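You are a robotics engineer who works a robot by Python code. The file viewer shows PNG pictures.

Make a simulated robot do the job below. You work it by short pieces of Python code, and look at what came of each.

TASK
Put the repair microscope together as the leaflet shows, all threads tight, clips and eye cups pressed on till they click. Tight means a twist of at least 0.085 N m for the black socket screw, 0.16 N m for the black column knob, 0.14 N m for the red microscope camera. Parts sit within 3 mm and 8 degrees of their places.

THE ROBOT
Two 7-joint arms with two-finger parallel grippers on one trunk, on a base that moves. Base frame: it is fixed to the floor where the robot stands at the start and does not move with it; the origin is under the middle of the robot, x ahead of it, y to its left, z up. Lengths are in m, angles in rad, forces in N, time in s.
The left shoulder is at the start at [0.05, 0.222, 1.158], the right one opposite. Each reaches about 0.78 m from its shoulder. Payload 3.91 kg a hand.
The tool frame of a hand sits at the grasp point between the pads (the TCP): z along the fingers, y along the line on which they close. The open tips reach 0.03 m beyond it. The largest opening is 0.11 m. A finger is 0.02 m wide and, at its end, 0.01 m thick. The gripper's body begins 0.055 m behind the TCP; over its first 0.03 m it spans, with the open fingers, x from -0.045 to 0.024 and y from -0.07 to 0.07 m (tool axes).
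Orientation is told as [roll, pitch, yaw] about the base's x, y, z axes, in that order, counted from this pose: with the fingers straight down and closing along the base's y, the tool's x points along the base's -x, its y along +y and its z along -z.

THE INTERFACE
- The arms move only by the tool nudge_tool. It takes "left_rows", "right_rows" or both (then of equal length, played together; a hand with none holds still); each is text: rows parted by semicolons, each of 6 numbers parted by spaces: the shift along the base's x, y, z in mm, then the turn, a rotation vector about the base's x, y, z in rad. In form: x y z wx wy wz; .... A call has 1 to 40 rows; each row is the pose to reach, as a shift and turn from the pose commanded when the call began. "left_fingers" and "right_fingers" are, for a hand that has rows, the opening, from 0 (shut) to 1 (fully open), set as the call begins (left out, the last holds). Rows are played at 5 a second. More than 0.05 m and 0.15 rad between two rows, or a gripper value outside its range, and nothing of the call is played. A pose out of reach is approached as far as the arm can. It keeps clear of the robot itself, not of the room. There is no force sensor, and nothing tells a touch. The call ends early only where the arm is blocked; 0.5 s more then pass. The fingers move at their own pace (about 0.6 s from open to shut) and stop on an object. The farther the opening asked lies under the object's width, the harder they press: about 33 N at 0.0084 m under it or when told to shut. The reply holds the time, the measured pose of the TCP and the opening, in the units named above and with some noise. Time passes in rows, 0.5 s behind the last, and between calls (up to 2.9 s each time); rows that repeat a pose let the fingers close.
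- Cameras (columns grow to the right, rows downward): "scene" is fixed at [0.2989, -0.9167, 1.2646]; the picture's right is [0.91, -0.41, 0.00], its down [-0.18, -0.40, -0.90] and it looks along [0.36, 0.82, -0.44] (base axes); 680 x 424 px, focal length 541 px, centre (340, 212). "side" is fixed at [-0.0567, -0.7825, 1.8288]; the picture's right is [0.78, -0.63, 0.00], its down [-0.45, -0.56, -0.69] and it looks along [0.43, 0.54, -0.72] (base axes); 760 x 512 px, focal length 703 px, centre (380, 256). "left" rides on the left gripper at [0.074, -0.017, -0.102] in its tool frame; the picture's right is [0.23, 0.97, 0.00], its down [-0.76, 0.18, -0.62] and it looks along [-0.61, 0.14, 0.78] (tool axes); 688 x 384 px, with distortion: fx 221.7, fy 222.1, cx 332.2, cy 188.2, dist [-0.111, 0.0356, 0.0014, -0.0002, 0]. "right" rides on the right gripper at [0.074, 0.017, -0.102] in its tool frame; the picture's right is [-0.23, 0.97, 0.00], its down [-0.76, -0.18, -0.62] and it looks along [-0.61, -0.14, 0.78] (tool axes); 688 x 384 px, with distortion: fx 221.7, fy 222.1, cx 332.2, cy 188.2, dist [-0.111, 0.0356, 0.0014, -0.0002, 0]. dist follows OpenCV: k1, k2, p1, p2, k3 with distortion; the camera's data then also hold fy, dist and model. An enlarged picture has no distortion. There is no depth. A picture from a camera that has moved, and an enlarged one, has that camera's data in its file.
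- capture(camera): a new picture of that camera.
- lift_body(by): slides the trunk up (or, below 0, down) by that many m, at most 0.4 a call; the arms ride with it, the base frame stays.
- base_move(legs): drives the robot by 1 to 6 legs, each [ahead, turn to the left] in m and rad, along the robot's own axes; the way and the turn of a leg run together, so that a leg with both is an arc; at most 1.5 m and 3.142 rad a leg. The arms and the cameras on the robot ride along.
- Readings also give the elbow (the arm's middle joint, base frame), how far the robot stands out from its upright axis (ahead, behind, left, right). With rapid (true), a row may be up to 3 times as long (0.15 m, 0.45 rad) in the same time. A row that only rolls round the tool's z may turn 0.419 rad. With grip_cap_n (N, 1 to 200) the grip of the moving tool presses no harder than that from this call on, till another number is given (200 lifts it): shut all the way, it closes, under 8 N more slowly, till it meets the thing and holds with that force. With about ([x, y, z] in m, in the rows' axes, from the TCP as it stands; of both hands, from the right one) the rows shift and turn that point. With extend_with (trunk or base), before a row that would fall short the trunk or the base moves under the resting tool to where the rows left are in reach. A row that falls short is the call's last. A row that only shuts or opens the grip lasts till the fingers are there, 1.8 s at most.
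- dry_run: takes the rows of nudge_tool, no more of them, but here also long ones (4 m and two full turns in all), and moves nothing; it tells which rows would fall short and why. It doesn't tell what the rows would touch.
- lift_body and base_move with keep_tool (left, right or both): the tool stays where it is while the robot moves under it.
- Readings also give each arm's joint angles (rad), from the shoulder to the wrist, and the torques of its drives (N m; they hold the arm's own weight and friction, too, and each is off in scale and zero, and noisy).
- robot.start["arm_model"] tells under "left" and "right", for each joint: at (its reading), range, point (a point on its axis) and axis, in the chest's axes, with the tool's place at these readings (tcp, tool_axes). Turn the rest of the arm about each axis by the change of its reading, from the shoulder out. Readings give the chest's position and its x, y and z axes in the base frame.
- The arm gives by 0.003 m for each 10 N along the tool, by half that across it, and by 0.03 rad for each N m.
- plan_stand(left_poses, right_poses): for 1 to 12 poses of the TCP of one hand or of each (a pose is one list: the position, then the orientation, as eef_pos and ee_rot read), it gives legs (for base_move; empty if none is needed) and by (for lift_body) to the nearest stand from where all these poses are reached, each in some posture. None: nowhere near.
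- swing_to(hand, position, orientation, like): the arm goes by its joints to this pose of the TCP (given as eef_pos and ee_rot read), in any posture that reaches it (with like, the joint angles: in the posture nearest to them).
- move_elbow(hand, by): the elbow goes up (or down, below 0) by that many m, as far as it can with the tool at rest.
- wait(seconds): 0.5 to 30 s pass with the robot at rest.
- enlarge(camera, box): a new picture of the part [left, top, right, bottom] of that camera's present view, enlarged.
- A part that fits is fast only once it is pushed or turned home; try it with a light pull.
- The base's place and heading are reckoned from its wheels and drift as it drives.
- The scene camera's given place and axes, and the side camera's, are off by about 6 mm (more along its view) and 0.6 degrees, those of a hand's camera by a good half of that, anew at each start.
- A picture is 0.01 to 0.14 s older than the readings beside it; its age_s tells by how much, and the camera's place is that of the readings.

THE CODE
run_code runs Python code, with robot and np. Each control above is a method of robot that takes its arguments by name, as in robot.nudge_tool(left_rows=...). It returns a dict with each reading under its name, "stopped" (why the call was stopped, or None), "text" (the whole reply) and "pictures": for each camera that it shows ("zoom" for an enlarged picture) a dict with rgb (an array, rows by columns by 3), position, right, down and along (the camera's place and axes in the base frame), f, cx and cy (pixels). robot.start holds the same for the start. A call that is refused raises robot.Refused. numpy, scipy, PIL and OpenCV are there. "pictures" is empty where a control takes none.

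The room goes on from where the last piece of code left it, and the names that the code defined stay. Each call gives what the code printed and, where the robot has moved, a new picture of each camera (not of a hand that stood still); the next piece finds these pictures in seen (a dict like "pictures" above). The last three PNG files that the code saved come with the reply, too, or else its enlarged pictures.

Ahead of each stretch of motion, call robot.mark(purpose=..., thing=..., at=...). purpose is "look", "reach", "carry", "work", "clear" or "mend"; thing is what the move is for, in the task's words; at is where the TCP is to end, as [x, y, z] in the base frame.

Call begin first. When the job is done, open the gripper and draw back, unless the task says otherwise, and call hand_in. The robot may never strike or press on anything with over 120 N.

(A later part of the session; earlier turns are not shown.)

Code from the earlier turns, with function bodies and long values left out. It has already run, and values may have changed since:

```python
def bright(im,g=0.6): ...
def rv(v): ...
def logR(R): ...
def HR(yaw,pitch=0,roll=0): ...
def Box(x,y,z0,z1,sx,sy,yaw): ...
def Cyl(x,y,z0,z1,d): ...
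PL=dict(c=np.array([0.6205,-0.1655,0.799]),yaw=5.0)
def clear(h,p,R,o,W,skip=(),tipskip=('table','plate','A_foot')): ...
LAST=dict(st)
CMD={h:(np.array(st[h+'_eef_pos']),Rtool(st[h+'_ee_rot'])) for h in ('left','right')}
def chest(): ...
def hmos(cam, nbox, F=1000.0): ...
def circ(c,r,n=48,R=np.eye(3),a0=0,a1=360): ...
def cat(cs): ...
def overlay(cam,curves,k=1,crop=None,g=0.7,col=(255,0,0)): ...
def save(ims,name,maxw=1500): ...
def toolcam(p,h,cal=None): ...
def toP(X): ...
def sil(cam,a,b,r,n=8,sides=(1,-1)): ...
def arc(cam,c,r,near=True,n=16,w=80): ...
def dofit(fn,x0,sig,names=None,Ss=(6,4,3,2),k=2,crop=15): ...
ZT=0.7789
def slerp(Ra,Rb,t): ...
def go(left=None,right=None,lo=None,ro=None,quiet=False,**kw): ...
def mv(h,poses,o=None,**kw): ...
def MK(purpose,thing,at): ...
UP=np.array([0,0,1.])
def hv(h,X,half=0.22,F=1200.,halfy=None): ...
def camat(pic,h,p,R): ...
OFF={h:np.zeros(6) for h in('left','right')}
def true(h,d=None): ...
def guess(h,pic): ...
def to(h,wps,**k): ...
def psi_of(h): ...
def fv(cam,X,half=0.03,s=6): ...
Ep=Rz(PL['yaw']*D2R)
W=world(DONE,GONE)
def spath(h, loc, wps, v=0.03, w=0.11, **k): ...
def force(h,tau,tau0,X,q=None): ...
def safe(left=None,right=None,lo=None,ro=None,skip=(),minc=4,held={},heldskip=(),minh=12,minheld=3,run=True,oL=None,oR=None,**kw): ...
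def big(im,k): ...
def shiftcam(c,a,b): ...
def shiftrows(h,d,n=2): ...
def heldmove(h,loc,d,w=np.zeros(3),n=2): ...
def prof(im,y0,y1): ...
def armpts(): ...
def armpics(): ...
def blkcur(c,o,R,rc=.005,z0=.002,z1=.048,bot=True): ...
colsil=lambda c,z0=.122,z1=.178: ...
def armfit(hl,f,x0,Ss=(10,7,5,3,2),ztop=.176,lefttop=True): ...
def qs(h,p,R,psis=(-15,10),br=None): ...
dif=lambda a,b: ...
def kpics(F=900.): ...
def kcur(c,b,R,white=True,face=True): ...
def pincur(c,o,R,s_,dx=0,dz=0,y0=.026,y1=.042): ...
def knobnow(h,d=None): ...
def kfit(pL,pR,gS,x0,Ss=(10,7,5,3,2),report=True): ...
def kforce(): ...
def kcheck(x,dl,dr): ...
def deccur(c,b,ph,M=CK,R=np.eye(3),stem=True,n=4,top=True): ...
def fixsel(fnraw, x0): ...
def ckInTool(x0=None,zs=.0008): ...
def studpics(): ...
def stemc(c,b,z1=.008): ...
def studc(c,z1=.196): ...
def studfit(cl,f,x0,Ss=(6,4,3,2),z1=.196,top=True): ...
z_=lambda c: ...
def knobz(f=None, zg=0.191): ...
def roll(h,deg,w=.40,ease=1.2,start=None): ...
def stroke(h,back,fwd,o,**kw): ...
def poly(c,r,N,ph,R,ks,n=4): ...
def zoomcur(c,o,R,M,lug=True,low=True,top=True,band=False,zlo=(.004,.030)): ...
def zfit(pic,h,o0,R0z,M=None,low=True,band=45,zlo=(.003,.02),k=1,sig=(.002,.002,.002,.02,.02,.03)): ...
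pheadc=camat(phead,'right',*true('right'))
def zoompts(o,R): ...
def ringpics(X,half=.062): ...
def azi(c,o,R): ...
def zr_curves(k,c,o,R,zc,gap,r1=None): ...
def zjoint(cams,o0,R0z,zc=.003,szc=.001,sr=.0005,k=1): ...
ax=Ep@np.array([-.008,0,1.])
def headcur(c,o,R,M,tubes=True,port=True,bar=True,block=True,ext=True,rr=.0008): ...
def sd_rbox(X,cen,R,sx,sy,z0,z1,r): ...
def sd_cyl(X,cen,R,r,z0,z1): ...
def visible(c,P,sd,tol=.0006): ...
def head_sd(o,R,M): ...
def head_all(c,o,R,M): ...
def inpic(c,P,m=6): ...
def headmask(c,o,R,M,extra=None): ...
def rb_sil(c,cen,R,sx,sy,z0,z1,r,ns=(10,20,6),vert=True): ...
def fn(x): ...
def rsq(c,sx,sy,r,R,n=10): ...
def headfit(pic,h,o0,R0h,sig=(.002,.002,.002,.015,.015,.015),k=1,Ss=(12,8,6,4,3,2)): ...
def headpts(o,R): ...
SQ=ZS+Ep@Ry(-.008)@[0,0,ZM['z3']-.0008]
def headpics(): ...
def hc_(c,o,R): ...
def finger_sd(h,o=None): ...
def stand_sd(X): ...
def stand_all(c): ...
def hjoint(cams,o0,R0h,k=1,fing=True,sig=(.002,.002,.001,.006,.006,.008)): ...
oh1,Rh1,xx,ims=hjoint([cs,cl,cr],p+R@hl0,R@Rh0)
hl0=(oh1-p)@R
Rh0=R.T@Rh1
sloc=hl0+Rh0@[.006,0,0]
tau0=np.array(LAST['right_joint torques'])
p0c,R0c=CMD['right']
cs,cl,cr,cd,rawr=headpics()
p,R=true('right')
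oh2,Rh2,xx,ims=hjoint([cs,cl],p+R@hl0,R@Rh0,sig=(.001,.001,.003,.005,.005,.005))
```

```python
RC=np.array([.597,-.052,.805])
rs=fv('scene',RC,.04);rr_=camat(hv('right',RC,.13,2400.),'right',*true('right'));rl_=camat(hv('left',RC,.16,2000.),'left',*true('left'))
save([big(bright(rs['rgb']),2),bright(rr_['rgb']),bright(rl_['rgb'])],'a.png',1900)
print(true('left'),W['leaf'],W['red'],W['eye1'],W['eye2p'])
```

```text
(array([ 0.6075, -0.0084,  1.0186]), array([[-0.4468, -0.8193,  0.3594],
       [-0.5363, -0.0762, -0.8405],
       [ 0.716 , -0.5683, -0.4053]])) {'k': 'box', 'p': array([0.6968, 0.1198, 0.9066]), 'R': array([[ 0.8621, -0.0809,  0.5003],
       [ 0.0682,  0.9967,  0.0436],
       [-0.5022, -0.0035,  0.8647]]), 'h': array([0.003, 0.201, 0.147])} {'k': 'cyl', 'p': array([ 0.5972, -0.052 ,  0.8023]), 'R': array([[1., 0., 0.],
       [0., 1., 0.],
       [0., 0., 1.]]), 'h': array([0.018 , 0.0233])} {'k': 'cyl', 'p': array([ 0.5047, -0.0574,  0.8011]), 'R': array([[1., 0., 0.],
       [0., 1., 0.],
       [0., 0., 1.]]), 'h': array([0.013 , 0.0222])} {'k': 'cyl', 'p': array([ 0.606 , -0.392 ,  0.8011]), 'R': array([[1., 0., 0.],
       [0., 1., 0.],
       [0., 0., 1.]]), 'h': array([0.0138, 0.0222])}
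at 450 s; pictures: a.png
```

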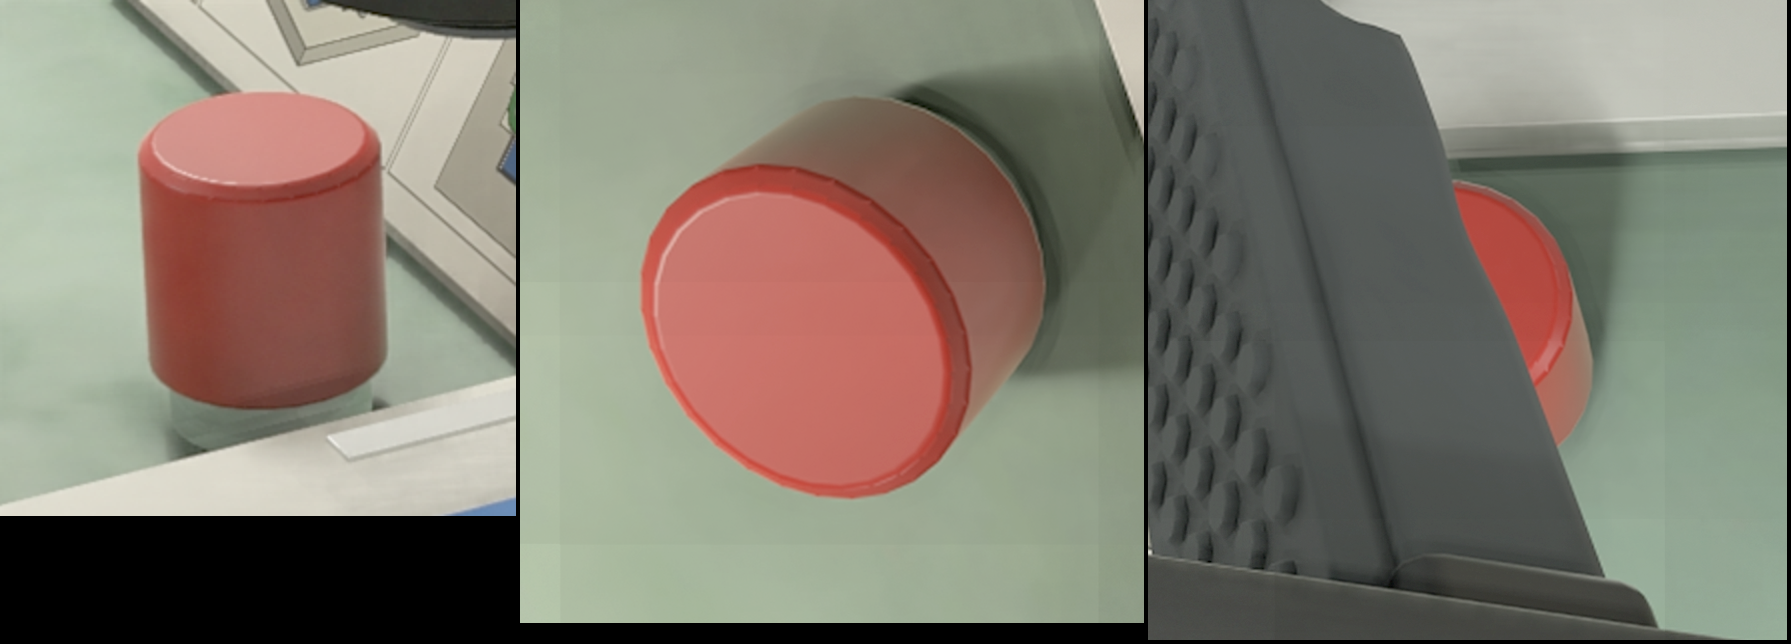

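```python
RM=dict(r=.018,z0=.010,z1=.047,ch=.002,rc=.015)
def redcur(c,o,R,M=None,collar=True,top=True,zs=None):
    M=M or RM;P=lambda x,y,z:o+R@[x,y,z];a=azi(c,o,R);zs=zs or (M['z0']+.003,M['z1']-M['ch']-.003)
    cs=[sil(c,P(0,0,zs[0]),P(0,0,zs[1]),M['r'],10),circ(P(0,0,M['z0']),M['r'],16,R,a0=a-60,a1=a+60)]
    if top: cs+=[circ(P(0,0,M['z1']),M['r']-M['ch'],24,R)]
    if collar: cs+=[sil(c,P(0,0,.001),P(0,0,M['z0']-.004),M['rc'],5)]
    return cs
rn=list(RM)
def fn(x):
    M=dict(zip(rn,x[6:]));o=np.r_[x[:2],ZT]
    return [(c,cat(redcur(c,o,np.eye(3),M,collar=(i==0)))) for i,c in enumerate([shiftcam(rs,*x[2:4]),shiftcam(rr_,*x[4:6])])]
x,ims=dofit(fn,np.r_[.5972,-.052,0,0,0,0,[RM[k] for k in rn]],[.002,.002]+[.0005]*2+[.0008]*2+[.001,.002,.002,.001,.001],'x y a b c d '+' '.join(rn),Ss=(12,8,6,4,2),k=1.5)
RM=dict(zip(rn,x[6:]));RO=np.r_[x[:2],ZT]
EM=dict(r=.01375,z0=.019,z1=.0443,rl=.009,rb=.0115)
def eyec(c,o,R,M=None,barrel=True,top=True,low=True,zs=None):
    M=M or EM;P=lambda x,y,z:o+R@[x,y,z];a=azi(c,o,R);zs=zs or (M['z0']+.003,M['z1']-.004)
    cs=[sil(c,P(0,0,zs[0]),P(0,0,zs[1]),M['r'],10)]
    if low: cs+=[circ(P(0,0,M['z0']),M['r'],14,R,a0=a-60,a1=a+60)]
    if top: cs+=[circ(P(0,0,M['z1']),M['rl'],24,R)]
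    if barrel: cs+=[sil(c,P(0,0,.002),P(0,0,M['z0']-.006),M['rb'],8)]
    return cs
en=list(EM);E2=np.array([.606,-.392,.805]);e2=[fv('scene',E2,.04),fv('side',E2,.04),pheadc]
def fn(x):
    M=dict(zip(en,x[8:]));o=np.r_[x[:2],ZT]
    return [(shiftcam(c,*x[2+2*i:4+2*i]),cat(eyec(c,o,np.eye(3),M,barrel=(i==0)))) for i,c in enumerate(e2)]
x,ims2=dofit(fn,np.r_[.606,-.392,np.zeros(6),[EM[k] for k in en]],[.003,.003]+[.0005]*6+[.001]*5,'x y a b c d e f '+' '.join(en),Ss=(14,10,6,4,2),k=1.5)
EM=dict(zip(en,x[8:]));E2=np.r_[x[:2],ZT]
save(ims+ims2,'a.png',1900)
```

```text
{'inl': 0.82, 'rms': 0.38} x=0.5962 y=-0.0533 a=-0.0002 b=-0.0000 c=-0.0002 d=-0.0008 r=0.0189 z0=0.0105 z1=0.0487 ch=0.0024 rc=0.0159
{'inl': 0.89, 'rms': 0.31} x=0.6049 y=-0.3921 a=-0.0003 b=0.0001 c=-0.0001 d=0.0003 e=-0.0001 f=0.0004 r=0.0138 z0=0.0201 z1=0.0441 rl=0.0090 rb=0.0116
at 450 s; pictures: a.png
```

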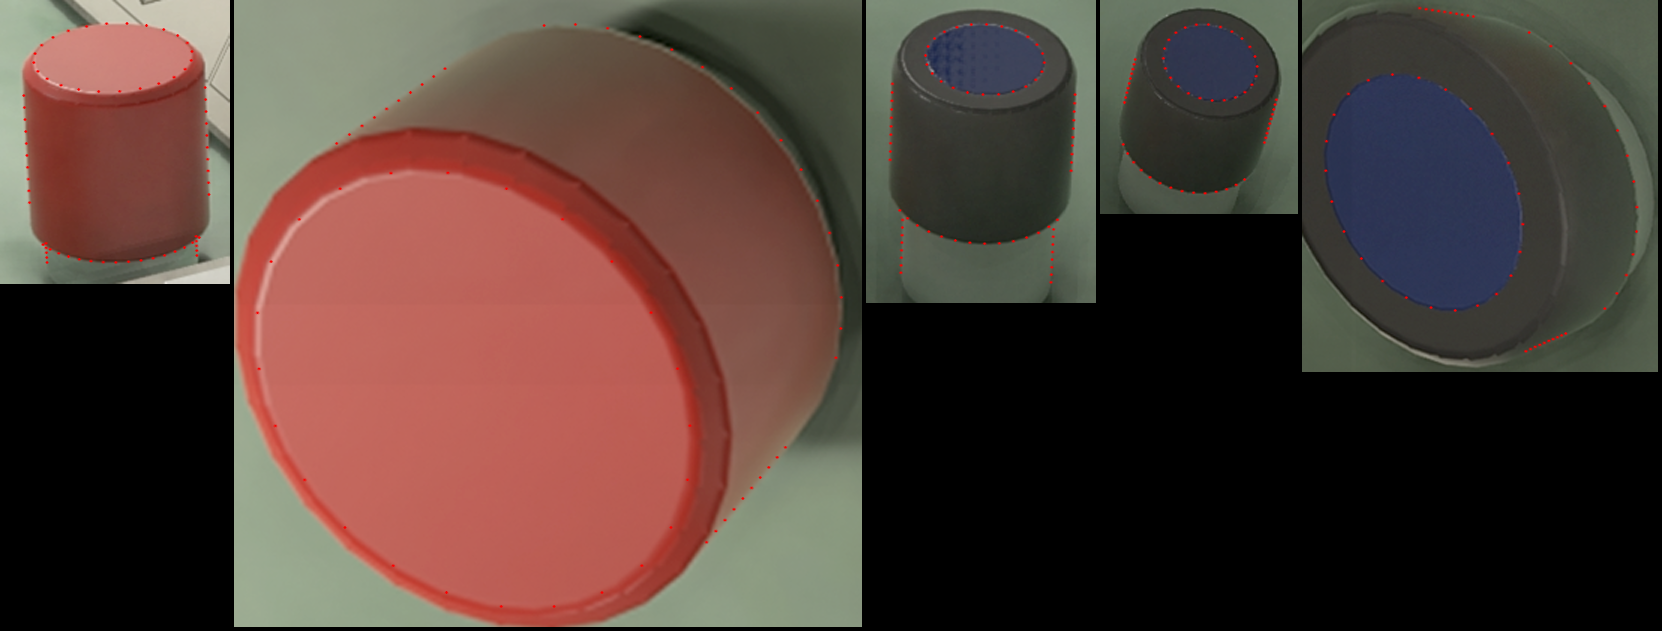

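```python
oHs=oh2.copy();RHs=Rh2.copy();print(toP(oHs))
def HB(x,y,z0,z1,sx,sy): q=oHs+RHs@[x,y,0];return Box(q[0],q[1],oHs[2]+z0,oHs[2]+z1,sx,sy,PL['yaw'])
def HC(x,y,z0,z1,d): q=oHs+RHs@[x,y,0];return Cyl(q[0],q[1],oHs[2]+z0,oHs[2]+z1,d)
W.update(A_hblock=HB(.006,0,0,.017,.05,.05),A_head=HB(.003,0,.0166,.0403,.0462,.096),A_hext=HB(.045,0,.017,.0405,.038,.038),A_tubeL=HC(0,.031,.04,.0621,.03),A_tubeR=HC(0,-.031,.04,.0621,.03),A_port=HC(.045,0,.04,.0487,.022))
W['red']=Cyl(RO[0],RO[1],ZT,ZT+.0487,.038);W['eye2p']=Cyl(E2[0],E2[1],ZT,ZT+.0441,.0276)
ch=chest();print(ch)
pgL=RO+UP*.056;PORT=oHs+RHs@[.045,0,.0487]
for yaw in range(-90,200,20):
    R=HR(yaw);print(yaw,clear('left',pgL,R,.054,W,('red',)),clear('left',pgL+UP*.08,R,.054,W,('red',)),qs('left',pgL,R),qs('left',PORT+UP*.056,R))
print(LAST['left_joint angles'],psi_of('left'),LAST['left_elbow'])
```

```text
[-0.0415  0.0004  0.1778]
(0.2195, -0.0734, 1.1597, np.float64(0.006899890500127956))
-90 (np.float64(11.7), 'tip', 'leaf') (np.float64(24.4), 'body', 'A_head') [[1.7, -2.1, 1.7, 2.9]] [[1.3, -1.5, 1.8, 3.0], [1.3, -1.1, 1.5, 2.9]]
-70 (np.float64(11.2), 'tip', 'leaf') (np.float64(19.9), 'body', 'A_head') [[1.7, -1.9, 1.4, -2.9]] [[1.3, -1.5, 1.8, -3.0]]
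-50 (np.float64(13.4), 'tip', 'leaf') (np.float64(18.1), 'body', 'A_head') [[1.7, -2.1, 1.7, -2.7], [1.7, -1.9, 1.4, -2.6]] [[1.3, -1.5, 1.8, -2.6], [1.3, -1.1, 1.5, -2.7]]
-30 (np.float64(19.4), 'tip', 'leaf') (np.float64(10.2), 'body', 'A_head') [[1.7, -2.1, 1.7, -2.3], [1.7, -1.9, 1.4, -2.2]] [[1.3, -1.5, 1.8, -2.3], [1.3, -1.1, 1.5, -2.3]]
-10 (np.float64(18.6), 'wrist', 'A_head') (np.float64(10.8), 'body', 'A_head') [[1.7, -2.1, 1.7, -2.0], [1.7, -1.9, 1.4, -1.9]] [[1.3, -1.5, 1.8, -1.9], [1.3, -1.1, 1.5, -2.0]]
10 (np.float64(19.3), 'wrist', 'A_head') (np.float64(12.0), 'body', 'A_head') [[1.7, -2.1, 1.7, -1.6], [1.7, -1.9, 1.4, -1.5]] [[1.3, -1.5, 1.8, -1.6], [1.3, -1.1, 1.5, -1.6]]
30 (np.float64(18.7), 'wrist', 'A_head') (np.float64(9.0), 'body', 'A_head') [[1.7, -2.1, 1.7, -1.3], [1.7, -1.9, 1.4, -1.2]] [[1.3, -1.5, 1.8, -1.2], [1.3, -1.1, 1.5, -1.3]]
50 (np.float64(0.8), 'cam', 'A_armring') (np.float64(-8.4), 'cam', 'A_head') [[1.7, -2.1, 1.7, -0.9], [1.7, -1.9, 1.4, -0.8]] [[1.3, -1.5, 1.8, -0.9], [1.3, -1.1, 1.5, -0.9]]
70 (np.float64(-11.4), 'cam', 'A_zoom') (np.float64(-8.9), 'cam', 'A_tubeL') [[1.7, -2.1, 1.7, -0.6], [1.7, -1.9, 1.4, -0.5]] [[1.3, -1.5, 1.8, -0.5], [1.3, -1.1, 1.5, -0.6]]
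90 (np.float64(-8.6), 'cam', 'A_armring') (np.float64(-5.7), 'cam', 'A_head') [[1.7, -2.1, 1.7, -0.2], [1.7, -1.9, 1.4, -0.1]] [[1.3, -1.5, 1.8, -0.2], [1.3, -1.1, 1.5, -0.2]]
110 (np.float64(-1.4), 'cam', 'A_knobL') (np.float64(8.4), 'cam', 'A_hext') [[1.7, -2.1, 1.7, 0.1], [1.7, -1.9, 1.4, 0.2]] [[1.3, -1.5, 1.8, 0.2], [1.3, -1.1, 1.5, 0.1]]
130 (np.float64(-6.8), 'cam', 'A_knobL') (np.float64(18.1), 'body', 'A_head') [[1.7, -2.1, 1.7, 0.5], [1.7, -1.9, 1.4, 0.6]] [[1.3, -1.5, 1.8, 0.5], [1.3, -1.1, 1.5, 0.5]]
150 (np.float64(18.6), 'cam', 'A_knobL') (np.float64(10.2), 'body', 'A_head') [[1.7, -2.1, 1.7, 0.8], [1.7, -1.9, 1.4, 0.9]] [[1.3, -1.5, 1.8, 0.9], [1.3, -1.1, 1.5, 0.8]]
170 (np.float64(19.1), 'wrist', 'A_head') (np.float64(10.8), 'body', 'A_head') [[1.7, -2.1, 1.7, 1.2], [1.7, -1.9, 1.4, 1.3]] [[1.3, -1.5, 1.8, 1.2], [1.3, -1.1, 1.5, 1.2]]
190 (np.float64(18.7), 'wrist', 'A_head') (np.float64(12.0), 'body', 'A_head') [[1.7, -2.1, 1.7, 1.5], [1.7, -1.9, 1.4, 1.6]] [[1.3, -1.5, 1.8, 1.6], [1.3, -1.1, 1.5, 1.5]]
[1.468, 1.114, -1.71, 2.292, -1.834, 0.276, -0.588] 3 [0.4128, 0.4055, 1.1404]
at 450 s; pictures: none, as the robot has not moved
```

```python
HEADN=('A_hblock','A_head','A_hext','A_tubeL','A_tubeR','A_port')
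p0,R0r=true('right');MK('clear','head',p0+UP*.05)
rows=[CMD['right']]+[(CMD['right'][0]+UP*d,CMD['right'][1]) for d in(.012,.032,.052)]
ok=safe(right=rows,ro=.11,minc=3,quiet=True)
RgL=HR(-5);RgR=HR(170);pgR=E2+UP*.054
print(qs('right',pgR,RgR))
if ok:
    p1=true('right')[0]
    rr=to('right',[(p1+np.array([.002,-.05,.008]),HR(183)),(np.array([.603,-.33,1.0]),HR(175)),(pgR+UP*.07,RgR),(pgR+UP*.028,RgR)])
    pl,Rl=true('left')
    ll=to('left',[(np.array([.59,-.025,.975]),slerp(Rl,RgL,.75)),(pgL+np.array([-.002,.006,.08]),RgL),(pgL+UP*.03,RgL)],w=.13)
    MK('reach','red microscope camera',pgL+UP*.03)
    ok=safe(left=ll,right=rr,lo=.054,ro=.044,oR=.07,run=False)
```

```text
right 4 rows; clear 5.6 ('tip', 'A_head') row 0.5; 
hands 68 row 1; every row is in reach
[[1.9, 1.2, -1.5, -2.3], [1.9, 1.4, -1.1, -2.2]]
left 17 rows; clear 11.1 ('tip', 'red') row 17.0; 
right 17 rows; clear -6.8 ('tip', 'A_tubeR') row 4.0; 
hands 107 row 1; every row is in reach
checked only
at 452 s; pictures: scene, right, side
```

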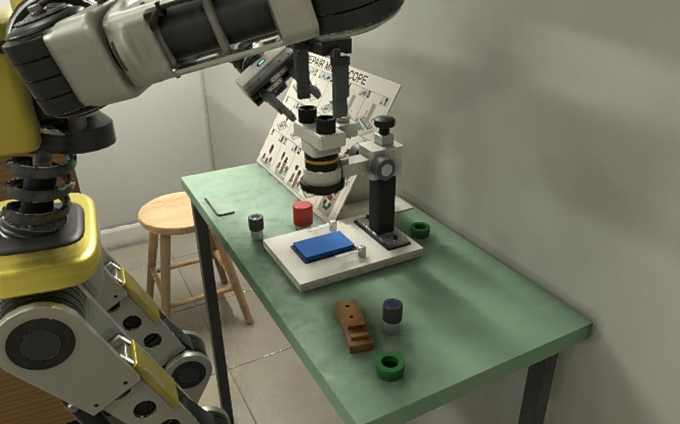

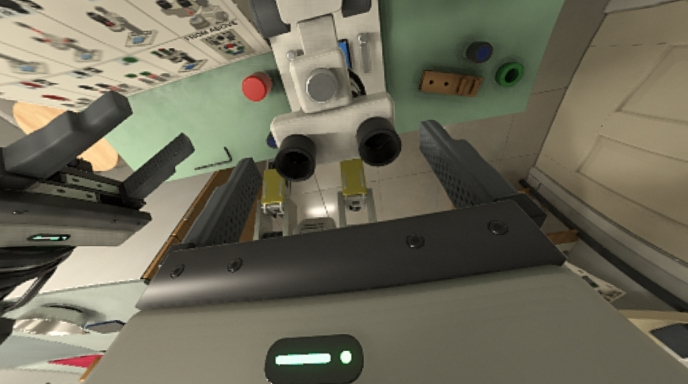

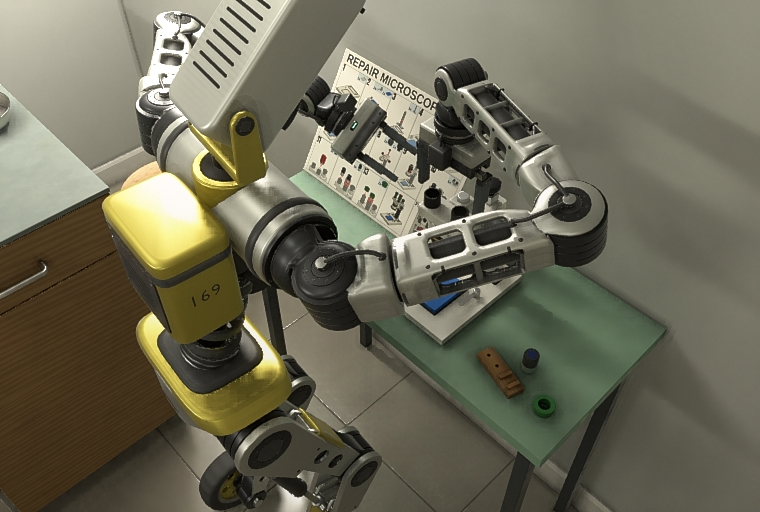

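```python
cs,cl,cr,cd,rawr=headpics()
oHs,RHs,xx,ims=hjoint([cs,cl,cr,cd][:3],oHs,RHs,sig=(.001,.001,.001,.008,.008,.01))
xxH=xx.copy();csH=cs
save([big(ims[0],1.5),ims[1]],'a.png',1700)
print(toP(oHs),logR(Ep.T@RHs))
rr=to('right',[(p1+np.array([.004,-.115,.008]),HR(181)),(np.array([.603,-.365,.99]),HR(174)),(pgR+UP*.07,RgR),(pgR+UP*.028,RgR)])
ok=safe(left=ll,right=rr,lo=.054,ro=.044,oR=.075)
print(LAST['right_elbow'],LAST['left_elbow'])
```

```text
{'inl': 0.74, 'rms': 0.5} x=-0.0002 y=-0.0001 z=-0.0001 rx=0.0007 ry=-0.0009 rz=-0.0019 a=-0.0008 b=-0.0008 c=0.0007 d=0.0007 e=-0.0006 f=0.0005
socket rel. square top mm [ -0.04   0.28 -15.44] mrad [0.6 0.8 1.8]
[-0.0417  0.0002  0.1777] [ 0.0006 -0.0072  0.0068]
left 17 rows; clear 11.1 ('tip', 'red') row 17.0; 
right 17 rows; clear 6.1 ('tip', 'A_tubeL') row 0.5; 
hands 104 row 1; every row is in reach
t=455.4 left pos [ 0.598  -0.0531  0.8647] err mm [ 3.  -0.4  0.6] mrad [ 5.  3. -3.] open 0.054 q [ 1.62  0.25 -1.99  1.77 -1.6   1.18 -1.72] tau [12.44, -0.4, 5.91, 0.26, -0.03, -0.08, 0.1]
t=455.4 right pos [ 0.6064 -0.3919  0.8616] err mm [ 1.3  0.7 -0.3] mrad [-1. -1. -1.] open 0.0442 q [ 1.48  1.21 -1.84  1.94  1.4  -1.26 -2.2 ] tau [7.0, 0.74, 6.16, 1.52, 0.13, 0.01, 0.06]
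[0.3938, -0.5646, 1.1448] [0.5601, 0.2077, 1.1671]
at 455 s; pictures: scene, right, left, side, a.png
```

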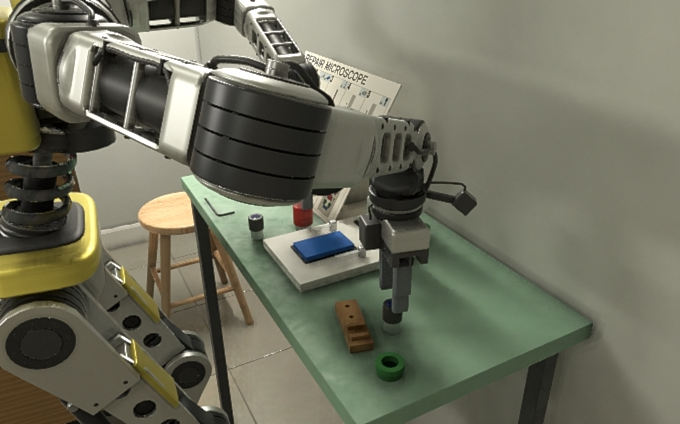

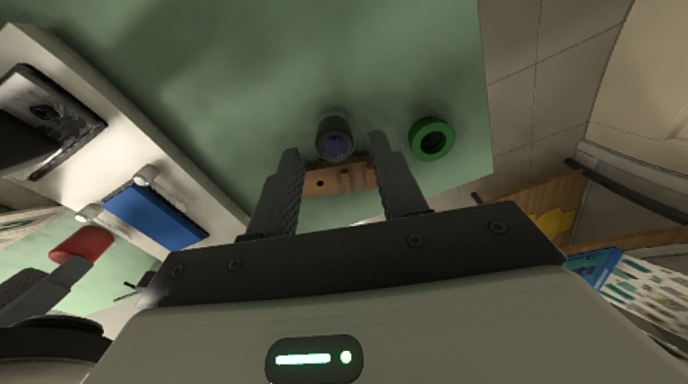

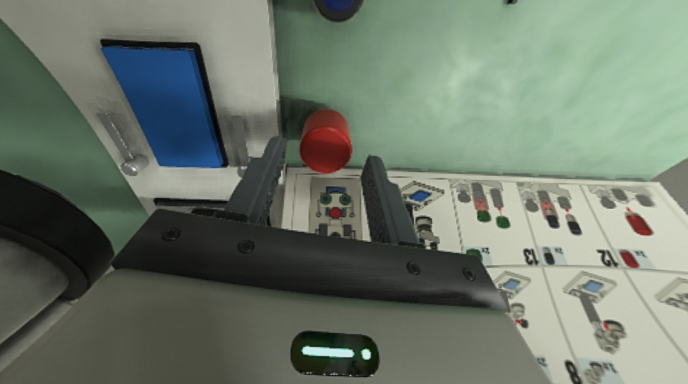

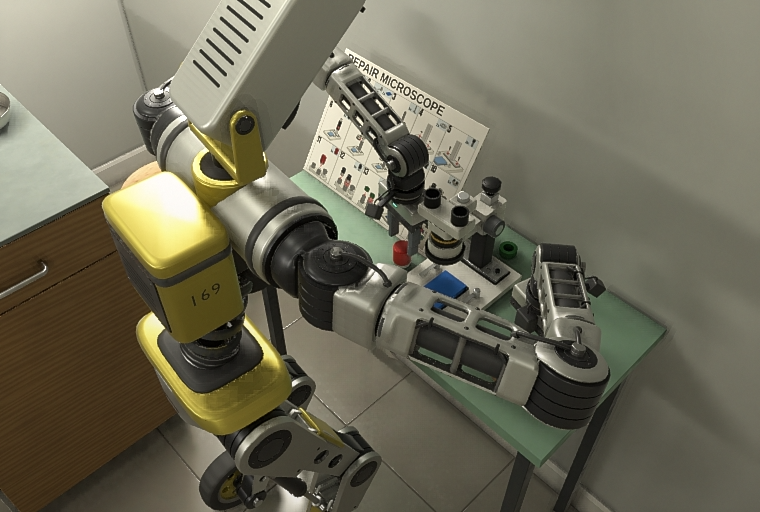

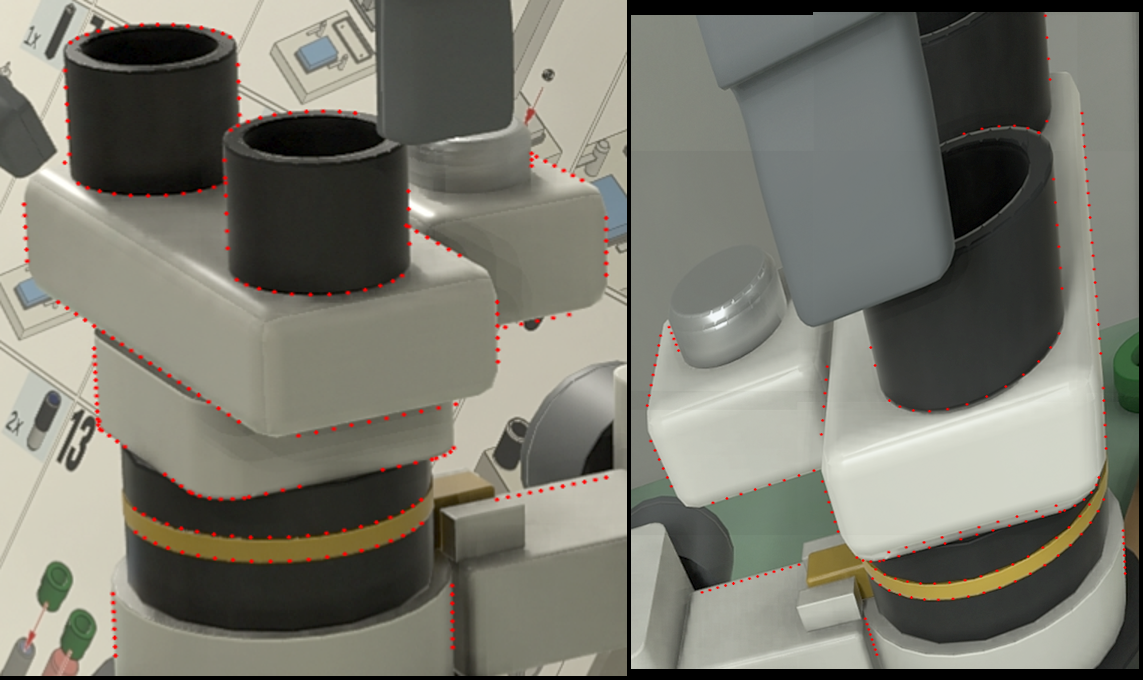

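```python
pl_=hv('left',RO+UP*.03,.24,1600.);pr_=hv('right',E2+UP*.03,.2,1800.)
OFF['left']=guess('left',pl_);OFF['right']=guess('right',pr_)
def cylfit(pic,h,o0,ax0,cur,sig=(.002,.002,.001,.003,.003),k=1,Ss=(16,10,6,4,2)):
    c=toolcam(pic,h);e1=np.cross([0,1,0],ax0);e1/=np.linalg.norm(e1);R0_=np.c_[e1,np.cross(ax0,e1),ax0]
    fn=lambda x:[(c,cat(cur(c,o0+x[:3],rv([x[3],x[4],0])@R0_)))]
    x,ims=dofit(fn,np.zeros(5),sig,'x y z rx ry',Ss=Ss,k=k);return o0+x[:3],rv([x[3],x[4],0])@R0_,ims
p,R=true('left');rl0,Rr0,i1=cylfit(pl_,'left',(RO-p)@R,R.T@UP,lambda c,o,R:redcur(c,o,R,collar=False));RO2=p+R@rl0;print(rl0,RO2)
p,R=true('right');el0,Re0,i2=cylfit(pr_,'right',(E2-p)@R,R.T@UP,lambda c,o,R:eyec(c,o,R,barrel=False));E22=p+R@el0;print(el0,E22)
save(i1+i2,'a.png')
lf=hmos('left',(-.15,-.12,1.45,.42),1000.)
save([bright(lf['rgb'][::-1,::-1].copy())],'b.png',2000)
```

```text
{'inl': 0.78, 'rms': 0.41} x=0.0001 y=-0.0001 z=-0.0021 rx=-0.0000 ry=0.0006
[ 0.0012 -0.0009  0.0835] [ 0.5961 -0.0535  0.781 ]
{'inl': 0.74, 'rms': 0.38} x=-0.0000 y=-0.0004 z=-0.0003 rx=0.0006 ry=-0.0007
[-0.0007 -0.0003  0.0827] [ 0.605  -0.3918  0.7792]
at 455 s; pictures: a.png, b.png
```

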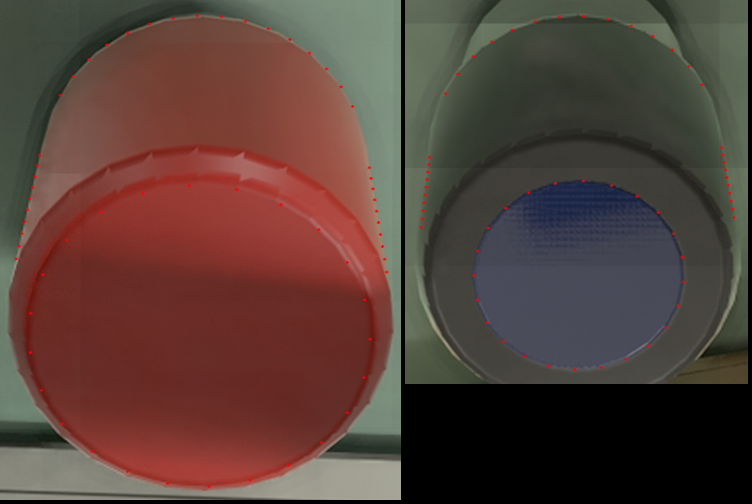

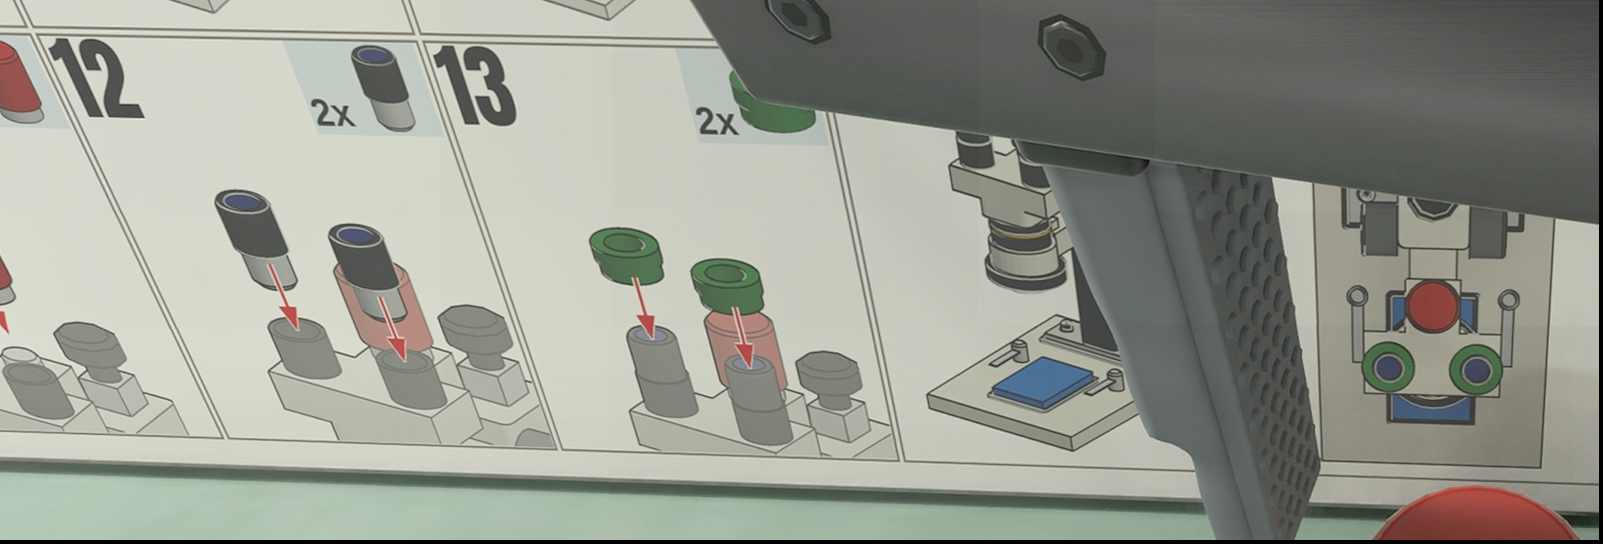

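```python
def redcur(c,o,R,M=None,collar=True,top=True,zs=None,low=True):
    M=M or RM;P=lambda x,y,z:o+R@[x,y,z];a=azi(c,o,R);zs=zs or (M['z0']+.003,M['z1']-M['ch']-.003)
    cs=[sil(c,P(0,0,zs[0]),P(0,0,zs[1]),M['r'],10)]
    if low: cs+=[circ(P(0,0,M['z0']),M['r'],16,R,a0=a-60,a1=a+60)]
    if top: cs+=[circ(P(0,0,M['z1']-M['ch']),M['r'],12,R,a0=a-50,a1=a+50),circ(P(0,0,M['z1']),M['rt'],12,R,a0=a+130,a1=a+230)]
    if collar: cs+=[sil(c,P(0,0,.001),P(0,0,M['z0']-.004),M['rc'],5)]
    return cs
RM=dict(r=.019,z0=.010,z1=.0485,ch=.002,rc=.016,rt=.017);rn=list(RM)
plc=camat(pl_,'left',*true('left'))
def fn(x):
    M=dict(zip(rn,x[8:]));o=np.r_[x[:2],ZT]
    return [(c,cat(redcur(c,o,np.eye(3),M,collar=(i==0)))) for i,c in enumerate([shiftcam(rs,*x[2:4]),shiftcam(rr_,*x[4:6]),shiftcam(plc,*x[6:8])])]
x,ims=dofit(fn,np.r_[.5962,-.0533,np.zeros(6),[RM[k] for k in rn]],[.002,.002]+[.0005]*2+[.0008]*4+[.0005,.001,.001,.0005,.0005,.0005],'x y a b c d e f '+' '.join(rn),Ss=(12,8,6,4,2),k=1.2)
RM=dict(zip(rn,x[8:]));save(ims,'a.png',1900)
p,R=true('left');rl0,Rr0,i1=cylfit(pl_,'left',(np.r_[x[:2],ZT]-p)@R,R.T@UP,lambda c,o,R:redcur(c,o,R,collar=False));RO2=p+R@rl0;print(rl0,RO2)
```

```text
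{'inl': 0.85, 'rms': 0.44} x=0.5961 y=-0.0536 a=-0.0003 b=-0.0002 c=0.0000 d=-0.0007 e=-0.0001 f=-0.0005 r=0.0189 z0=0.0109 z1=0.0484 ch=0.0019 rc=0.0159 rt=0.0180
{'inl': 0.87, 'rms': 0.49} x=-0.0004 y=0.0002 z=-0.0004 rx=0.0005 ry=-0.0010
[ 0.0008 -0.0008  0.0852] [ 0.5965 -0.0534  0.7793]
at 455 s; pictures: a.png
```

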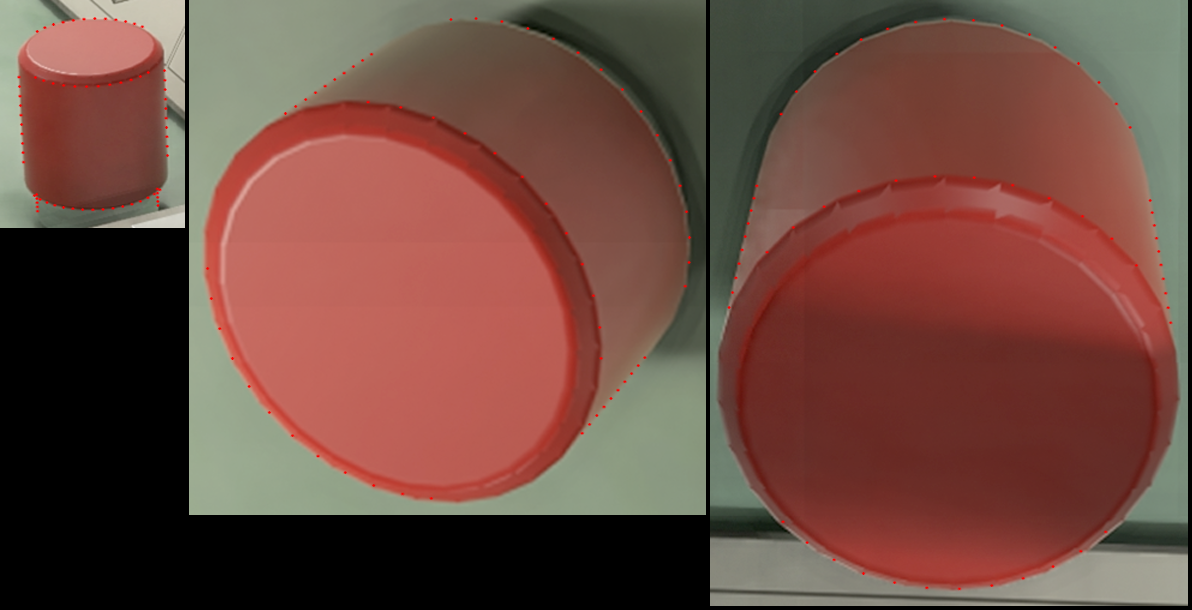

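```python
pgL=np.r_[RO2[:2],ZT+.056];pgR=np.r_[E22[:2],ZT+.054]
ll=to('left',[(pgL,RgL)],ease=1);rr=to('right',[(pgR,RgR)],ease=1)
MK('reach','red microscope camera',pgL)
ok=safe(left=ll,right=rr,minc=4)
if ok: go(left=[CMD['left']],right=[CMD['right']],lo=0.,ro=0.)
pl_=hv('left',RO+UP*.03,.26,1500.);pr_=hv('right',E2+UP*.03,.22,1700.)
OFF['left']=guess('left',pl_);OFF['right']=guess('right',pr_)
p,R=true('left');rl0,Rr0,i1=cylfit(pl_,'left',(np.r_[RO2[:2],ZT]-p)@R,R.T@UP,lambda c,o,R:redcur(c,o,R,collar=False),sig=(.001,.001,.0007,.004,.004));print(rl0,Rr0[:,2])
p,R=true('right');el0,Re0,i2=cylfit(pr_,'right',(np.r_[E22[:2],ZT]-p)@R,R.T@UP,lambda c,o,R:eyec(c,o,R,barrel=False),sig=(.001,.001,.0007,.004,.004));print(el0,Re0[:,2])
save(i1+i2,'a.png')
```

```text
left 2 rows; clear 7.8 ('tip', 'red') row 2.0; 
right 2 rows; clear 8.0 ('tip', 'eye2p') row 1.5; 
hands 224 row 1; every row is in reach
t=456.3 left pos [ 0.5963 -0.0538  0.8358] err mm [ 2.2 -1.1  1.3] mrad [ 2. -4. -3.] open 0.054 q [ 1.57  0.24 -2.02  1.74 -1.66  1.13 -1.71] tau [12.34, -0.92, 5.48, 0.33, 0.04, 0.04, 0.12]
t=456.3 right pos [ 0.6054 -0.3913  0.8335] err mm [0.9 1.2 0.6] mrad [-5. -2. -0.] open 0.0442 q [ 1.42  1.18 -1.86  1.9   1.36 -1.19 -2.19] tau [7.77, 1.97, 5.94, 1.92, 0.06, 0.02, 0.11]
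t=457.0 left pos [ 0.596  -0.0539  0.8357] err mm [ 1.9 -1.2  1.2] mrad [ 3. -1.  2.] open 0.0364 q [ 1.57  0.24 -2.02  1.74 -1.66  1.13 -1.7 ] tau [12.48, -0.83, 5.76, 0.21, 0.03, 0.14, 0.01]
t=457.0 right pos [ 0.6053 -0.3913  0.8335] err mm [0.8 1.2 0.6] mrad [-3. -2. -0.] open 0.0266 q [ 1.42  1.18 -1.86  1.9   1.36 -1.19 -2.19] tau [7.65, 1.5, 5.95, 1.68, 0.12, -0.05, 0.09]
{'inl': 0.72, 'rms': 0.42} x=0.0004 y=-0.0007 z=0.0010 rx=0.0022 ry=-0.0005
[-0.0003  0.0001  0.0574] [-0.0035  0.0002 -1.    ]
{'inl': 0.59, 'rms': 0.46} x=-0.0002 y=-0.0007 z=-0.0003 rx=-0.0006 ry=-0.0002
[-0.0001 -0.0001  0.0537] [ 0.0007  0.0018 -1.    ]
at 457 s; pictures: scene, right, left, side, a.png
```

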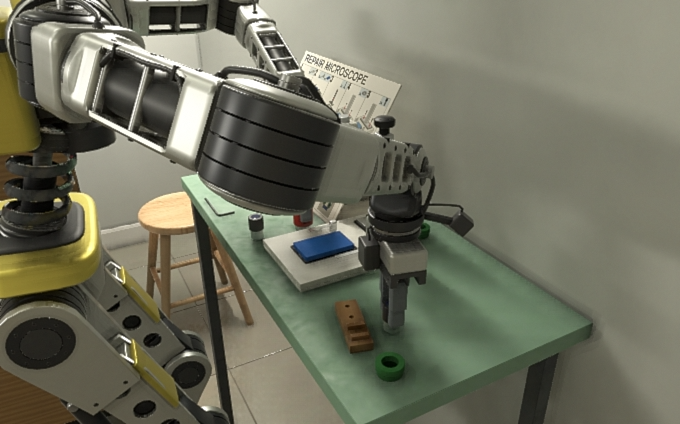

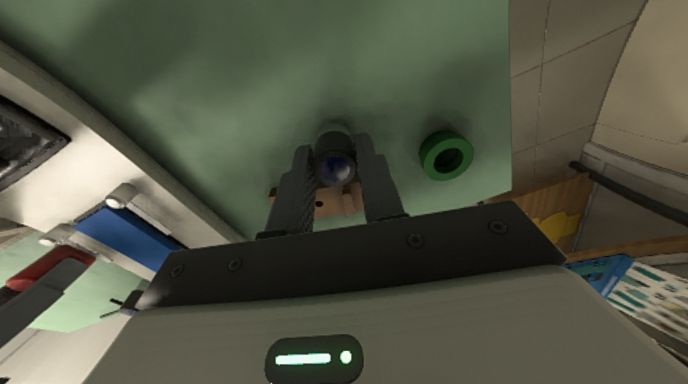

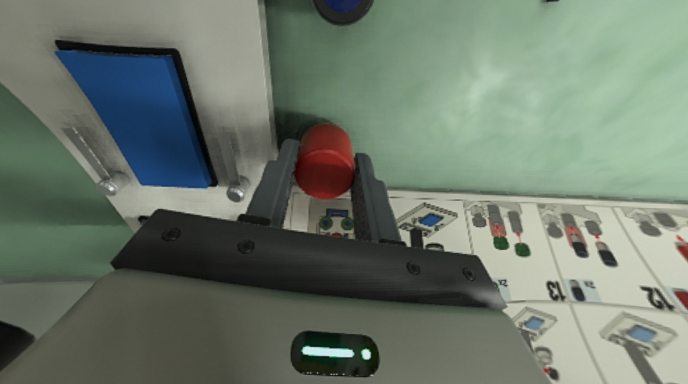

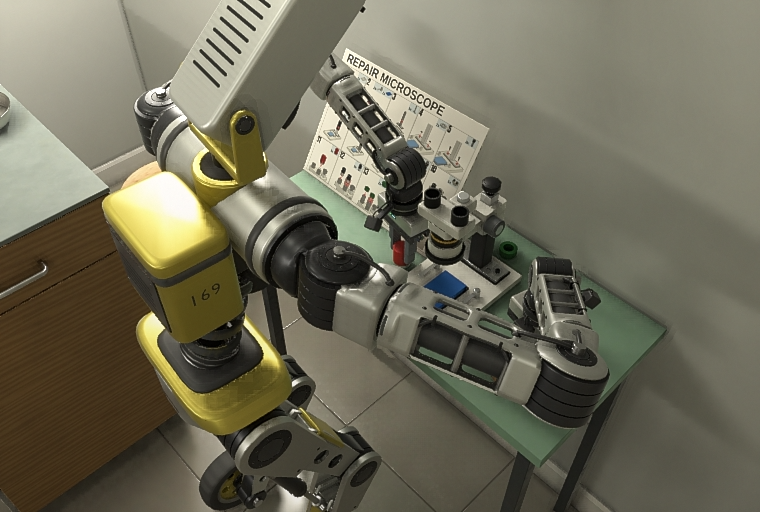

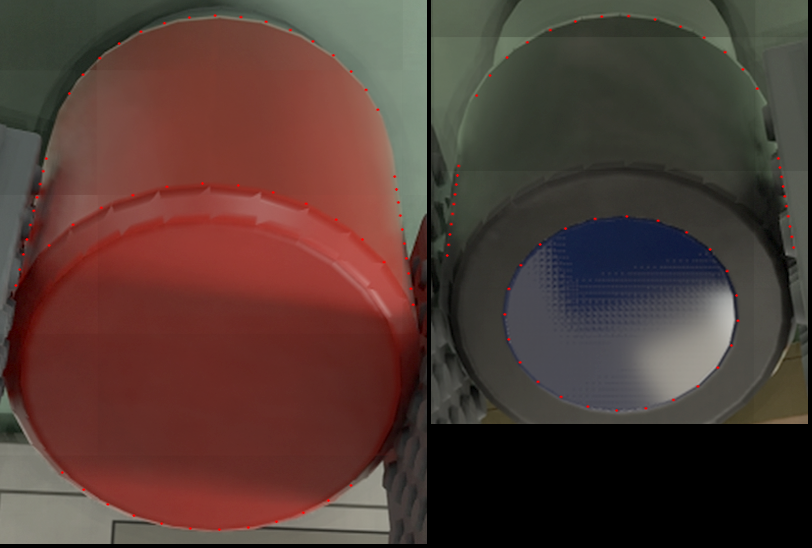

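```python
W.pop('red',None);W.pop('eye2p',None)
PORT=oHs+RHs@[.045,0,.0487];TH=rv(logR(RHs@Ep.T)*[1,1,0])
rloc=np.array([0,0,.057]);eloc=np.array([0,0,.054])
def cpts(loc,prof):
    a=np.linspace(0,2*np.pi,20,endpoint=False);return np.vstack([np.c_[r*np.cos(a),r*np.sin(a),0*a-z]+loc for r,z in prof])
rp=cpts(rloc,((.016,0),(.008,0),(.019,.01),(.019,.03),(.019,.047)));ep=cpts(eloc,((.0116,0),(.0138,.02),(.0138,.043)))
Rt=TH@HR(-35);S=PORT+UP*.005;b=np.r_[RO2[:2],ZT]
ll=spath('left',rloc,[(b+np.array([0,.008,.06]),HR(-8)),(np.array([.606,-.05,1.0]),HR(-20)),(np.array([.622,-.10,1.05]),HR(-30)),(S+np.array([0,.012,.018]),Rt),(S,Rt)],v=.034)
rr=to('right',[(np.r_[E22[:2],.92],RgR),(np.array([.615,-.42,1.085]),RgR)],v=.03)
MK('carry','red microscope camera',S-Rt@rloc)
ok=safe(left=ll,right=rr,held={'left':rp,'right':ep},heldskip=('table',),minheld=3)
print(LAST['right_elbow'],LAST['left_elbow'])
```

```text
left 13 rows; clear 16.8 ('body', 'A_head') row 4.5; held (5.1, 'A_port', 13.0); 
right 13 rows; clear 29.7 ('tip', 'block') row 0.5; held (23.6, 'block', 0.5); 
hands 136 row 13; every row is in reach
t=460.0 left pos [ 0.6286 -0.1686  1.086 ] err mm [ 2.  -1.   1.3] mrad [3. 2. 6.] open 0.0364 q [ 1.94 -0.08 -1.64  1.29 -1.2   1.58 -2.4 ] tau [12.51, 3.68, 5.71, -1.69, 0.02, -0.04, 0.12]
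t=460.0 right pos [ 0.6148 -0.4205  1.0836] err mm [ 0.2  1.  -1.4] mrad [1. 1. 1.] open 0.0266 q [ 1.88  1.24 -1.55  1.85  1.76 -1.84 -2.33] tau [6.99, -1.84, 6.17, 0.19, 0.13, 0.06, 0.08]
[0.3835, -0.5724, 1.1939] [0.5431, 0.1087, 1.2611]
at 460 s; pictures: scene, right, left, side
```

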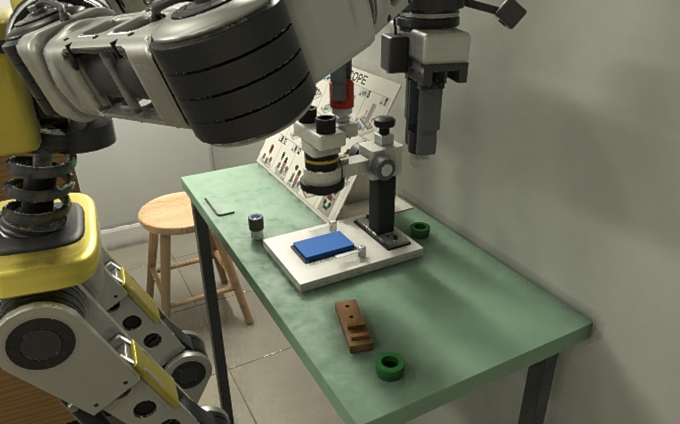

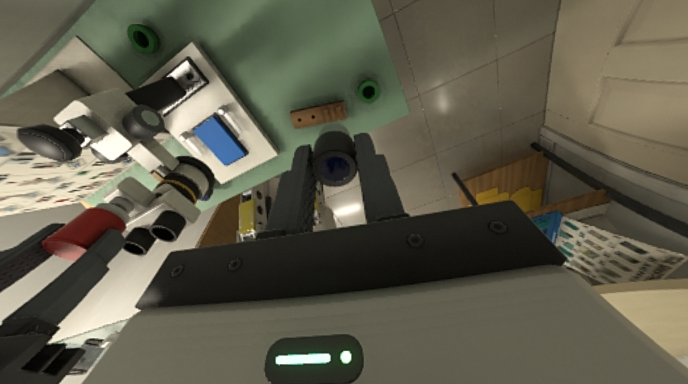

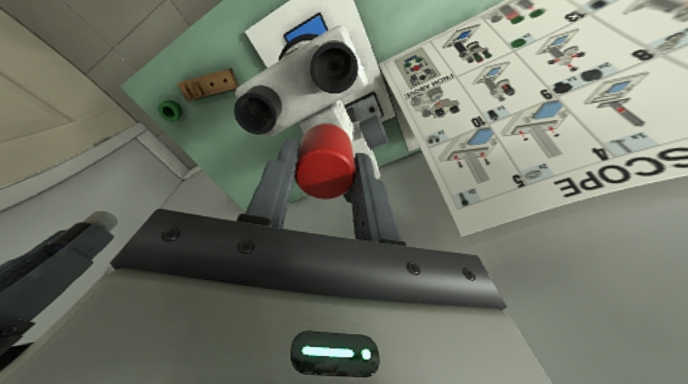

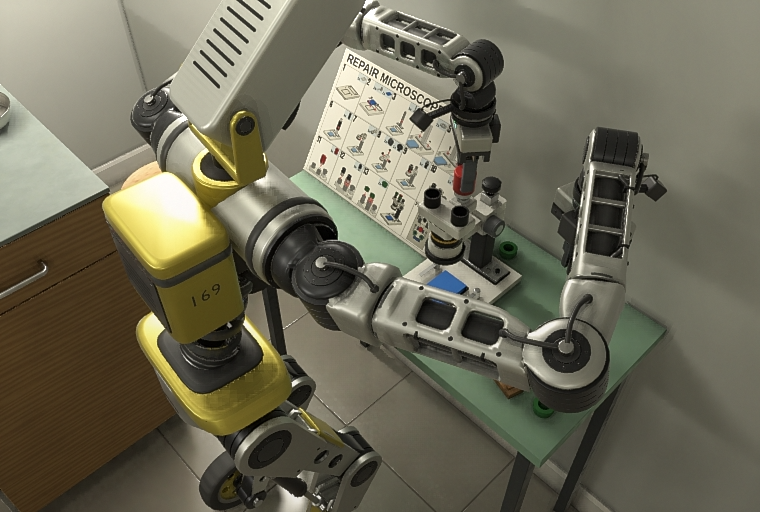

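```python
def portpics(X=None,which='sdlr'):
    X=PORT+Ep@[-.012,0,.004] if X is None else X;o={}
    if 's' in which: o['s']=fv('scene',X,.05)
    if 'd' in which: o['d']=fv('side',X,.06)
    if 'l' in which: l=hv('left',X+Ep@[-.012,0,0],.45,1000.,.42);OFF['left']=guess('left',l);o['l']=camat(l,'left',*true('left'))
    if 'r' in which: r=hv('right',X,.36,1100.,.25);o['r']=camat(r,'right',*true('right'))
    return o
PC=portpics()
p,R=true('left');orc=p+R@rloc;Rrc=R@np.diag([1,-1,-1.]);print((orc-PORT)@Ep)
ims=[overlay(c,[hc_(c,oHs,RHs)]+redcur(c,orc,Rrc)+[arc(c,orc,RM['rc'])],k,None) for c,k in ((PC['s'],2),(PC['d'],2),(PC['l'],1),(PC['r'],1))]
save(ims[:2],'a.png',1800);save(ims[2:],'b.png',1800)
```

```text
[0.0003 0.0007 0.0049]
at 460 s; pictures: a.png, b.png
```

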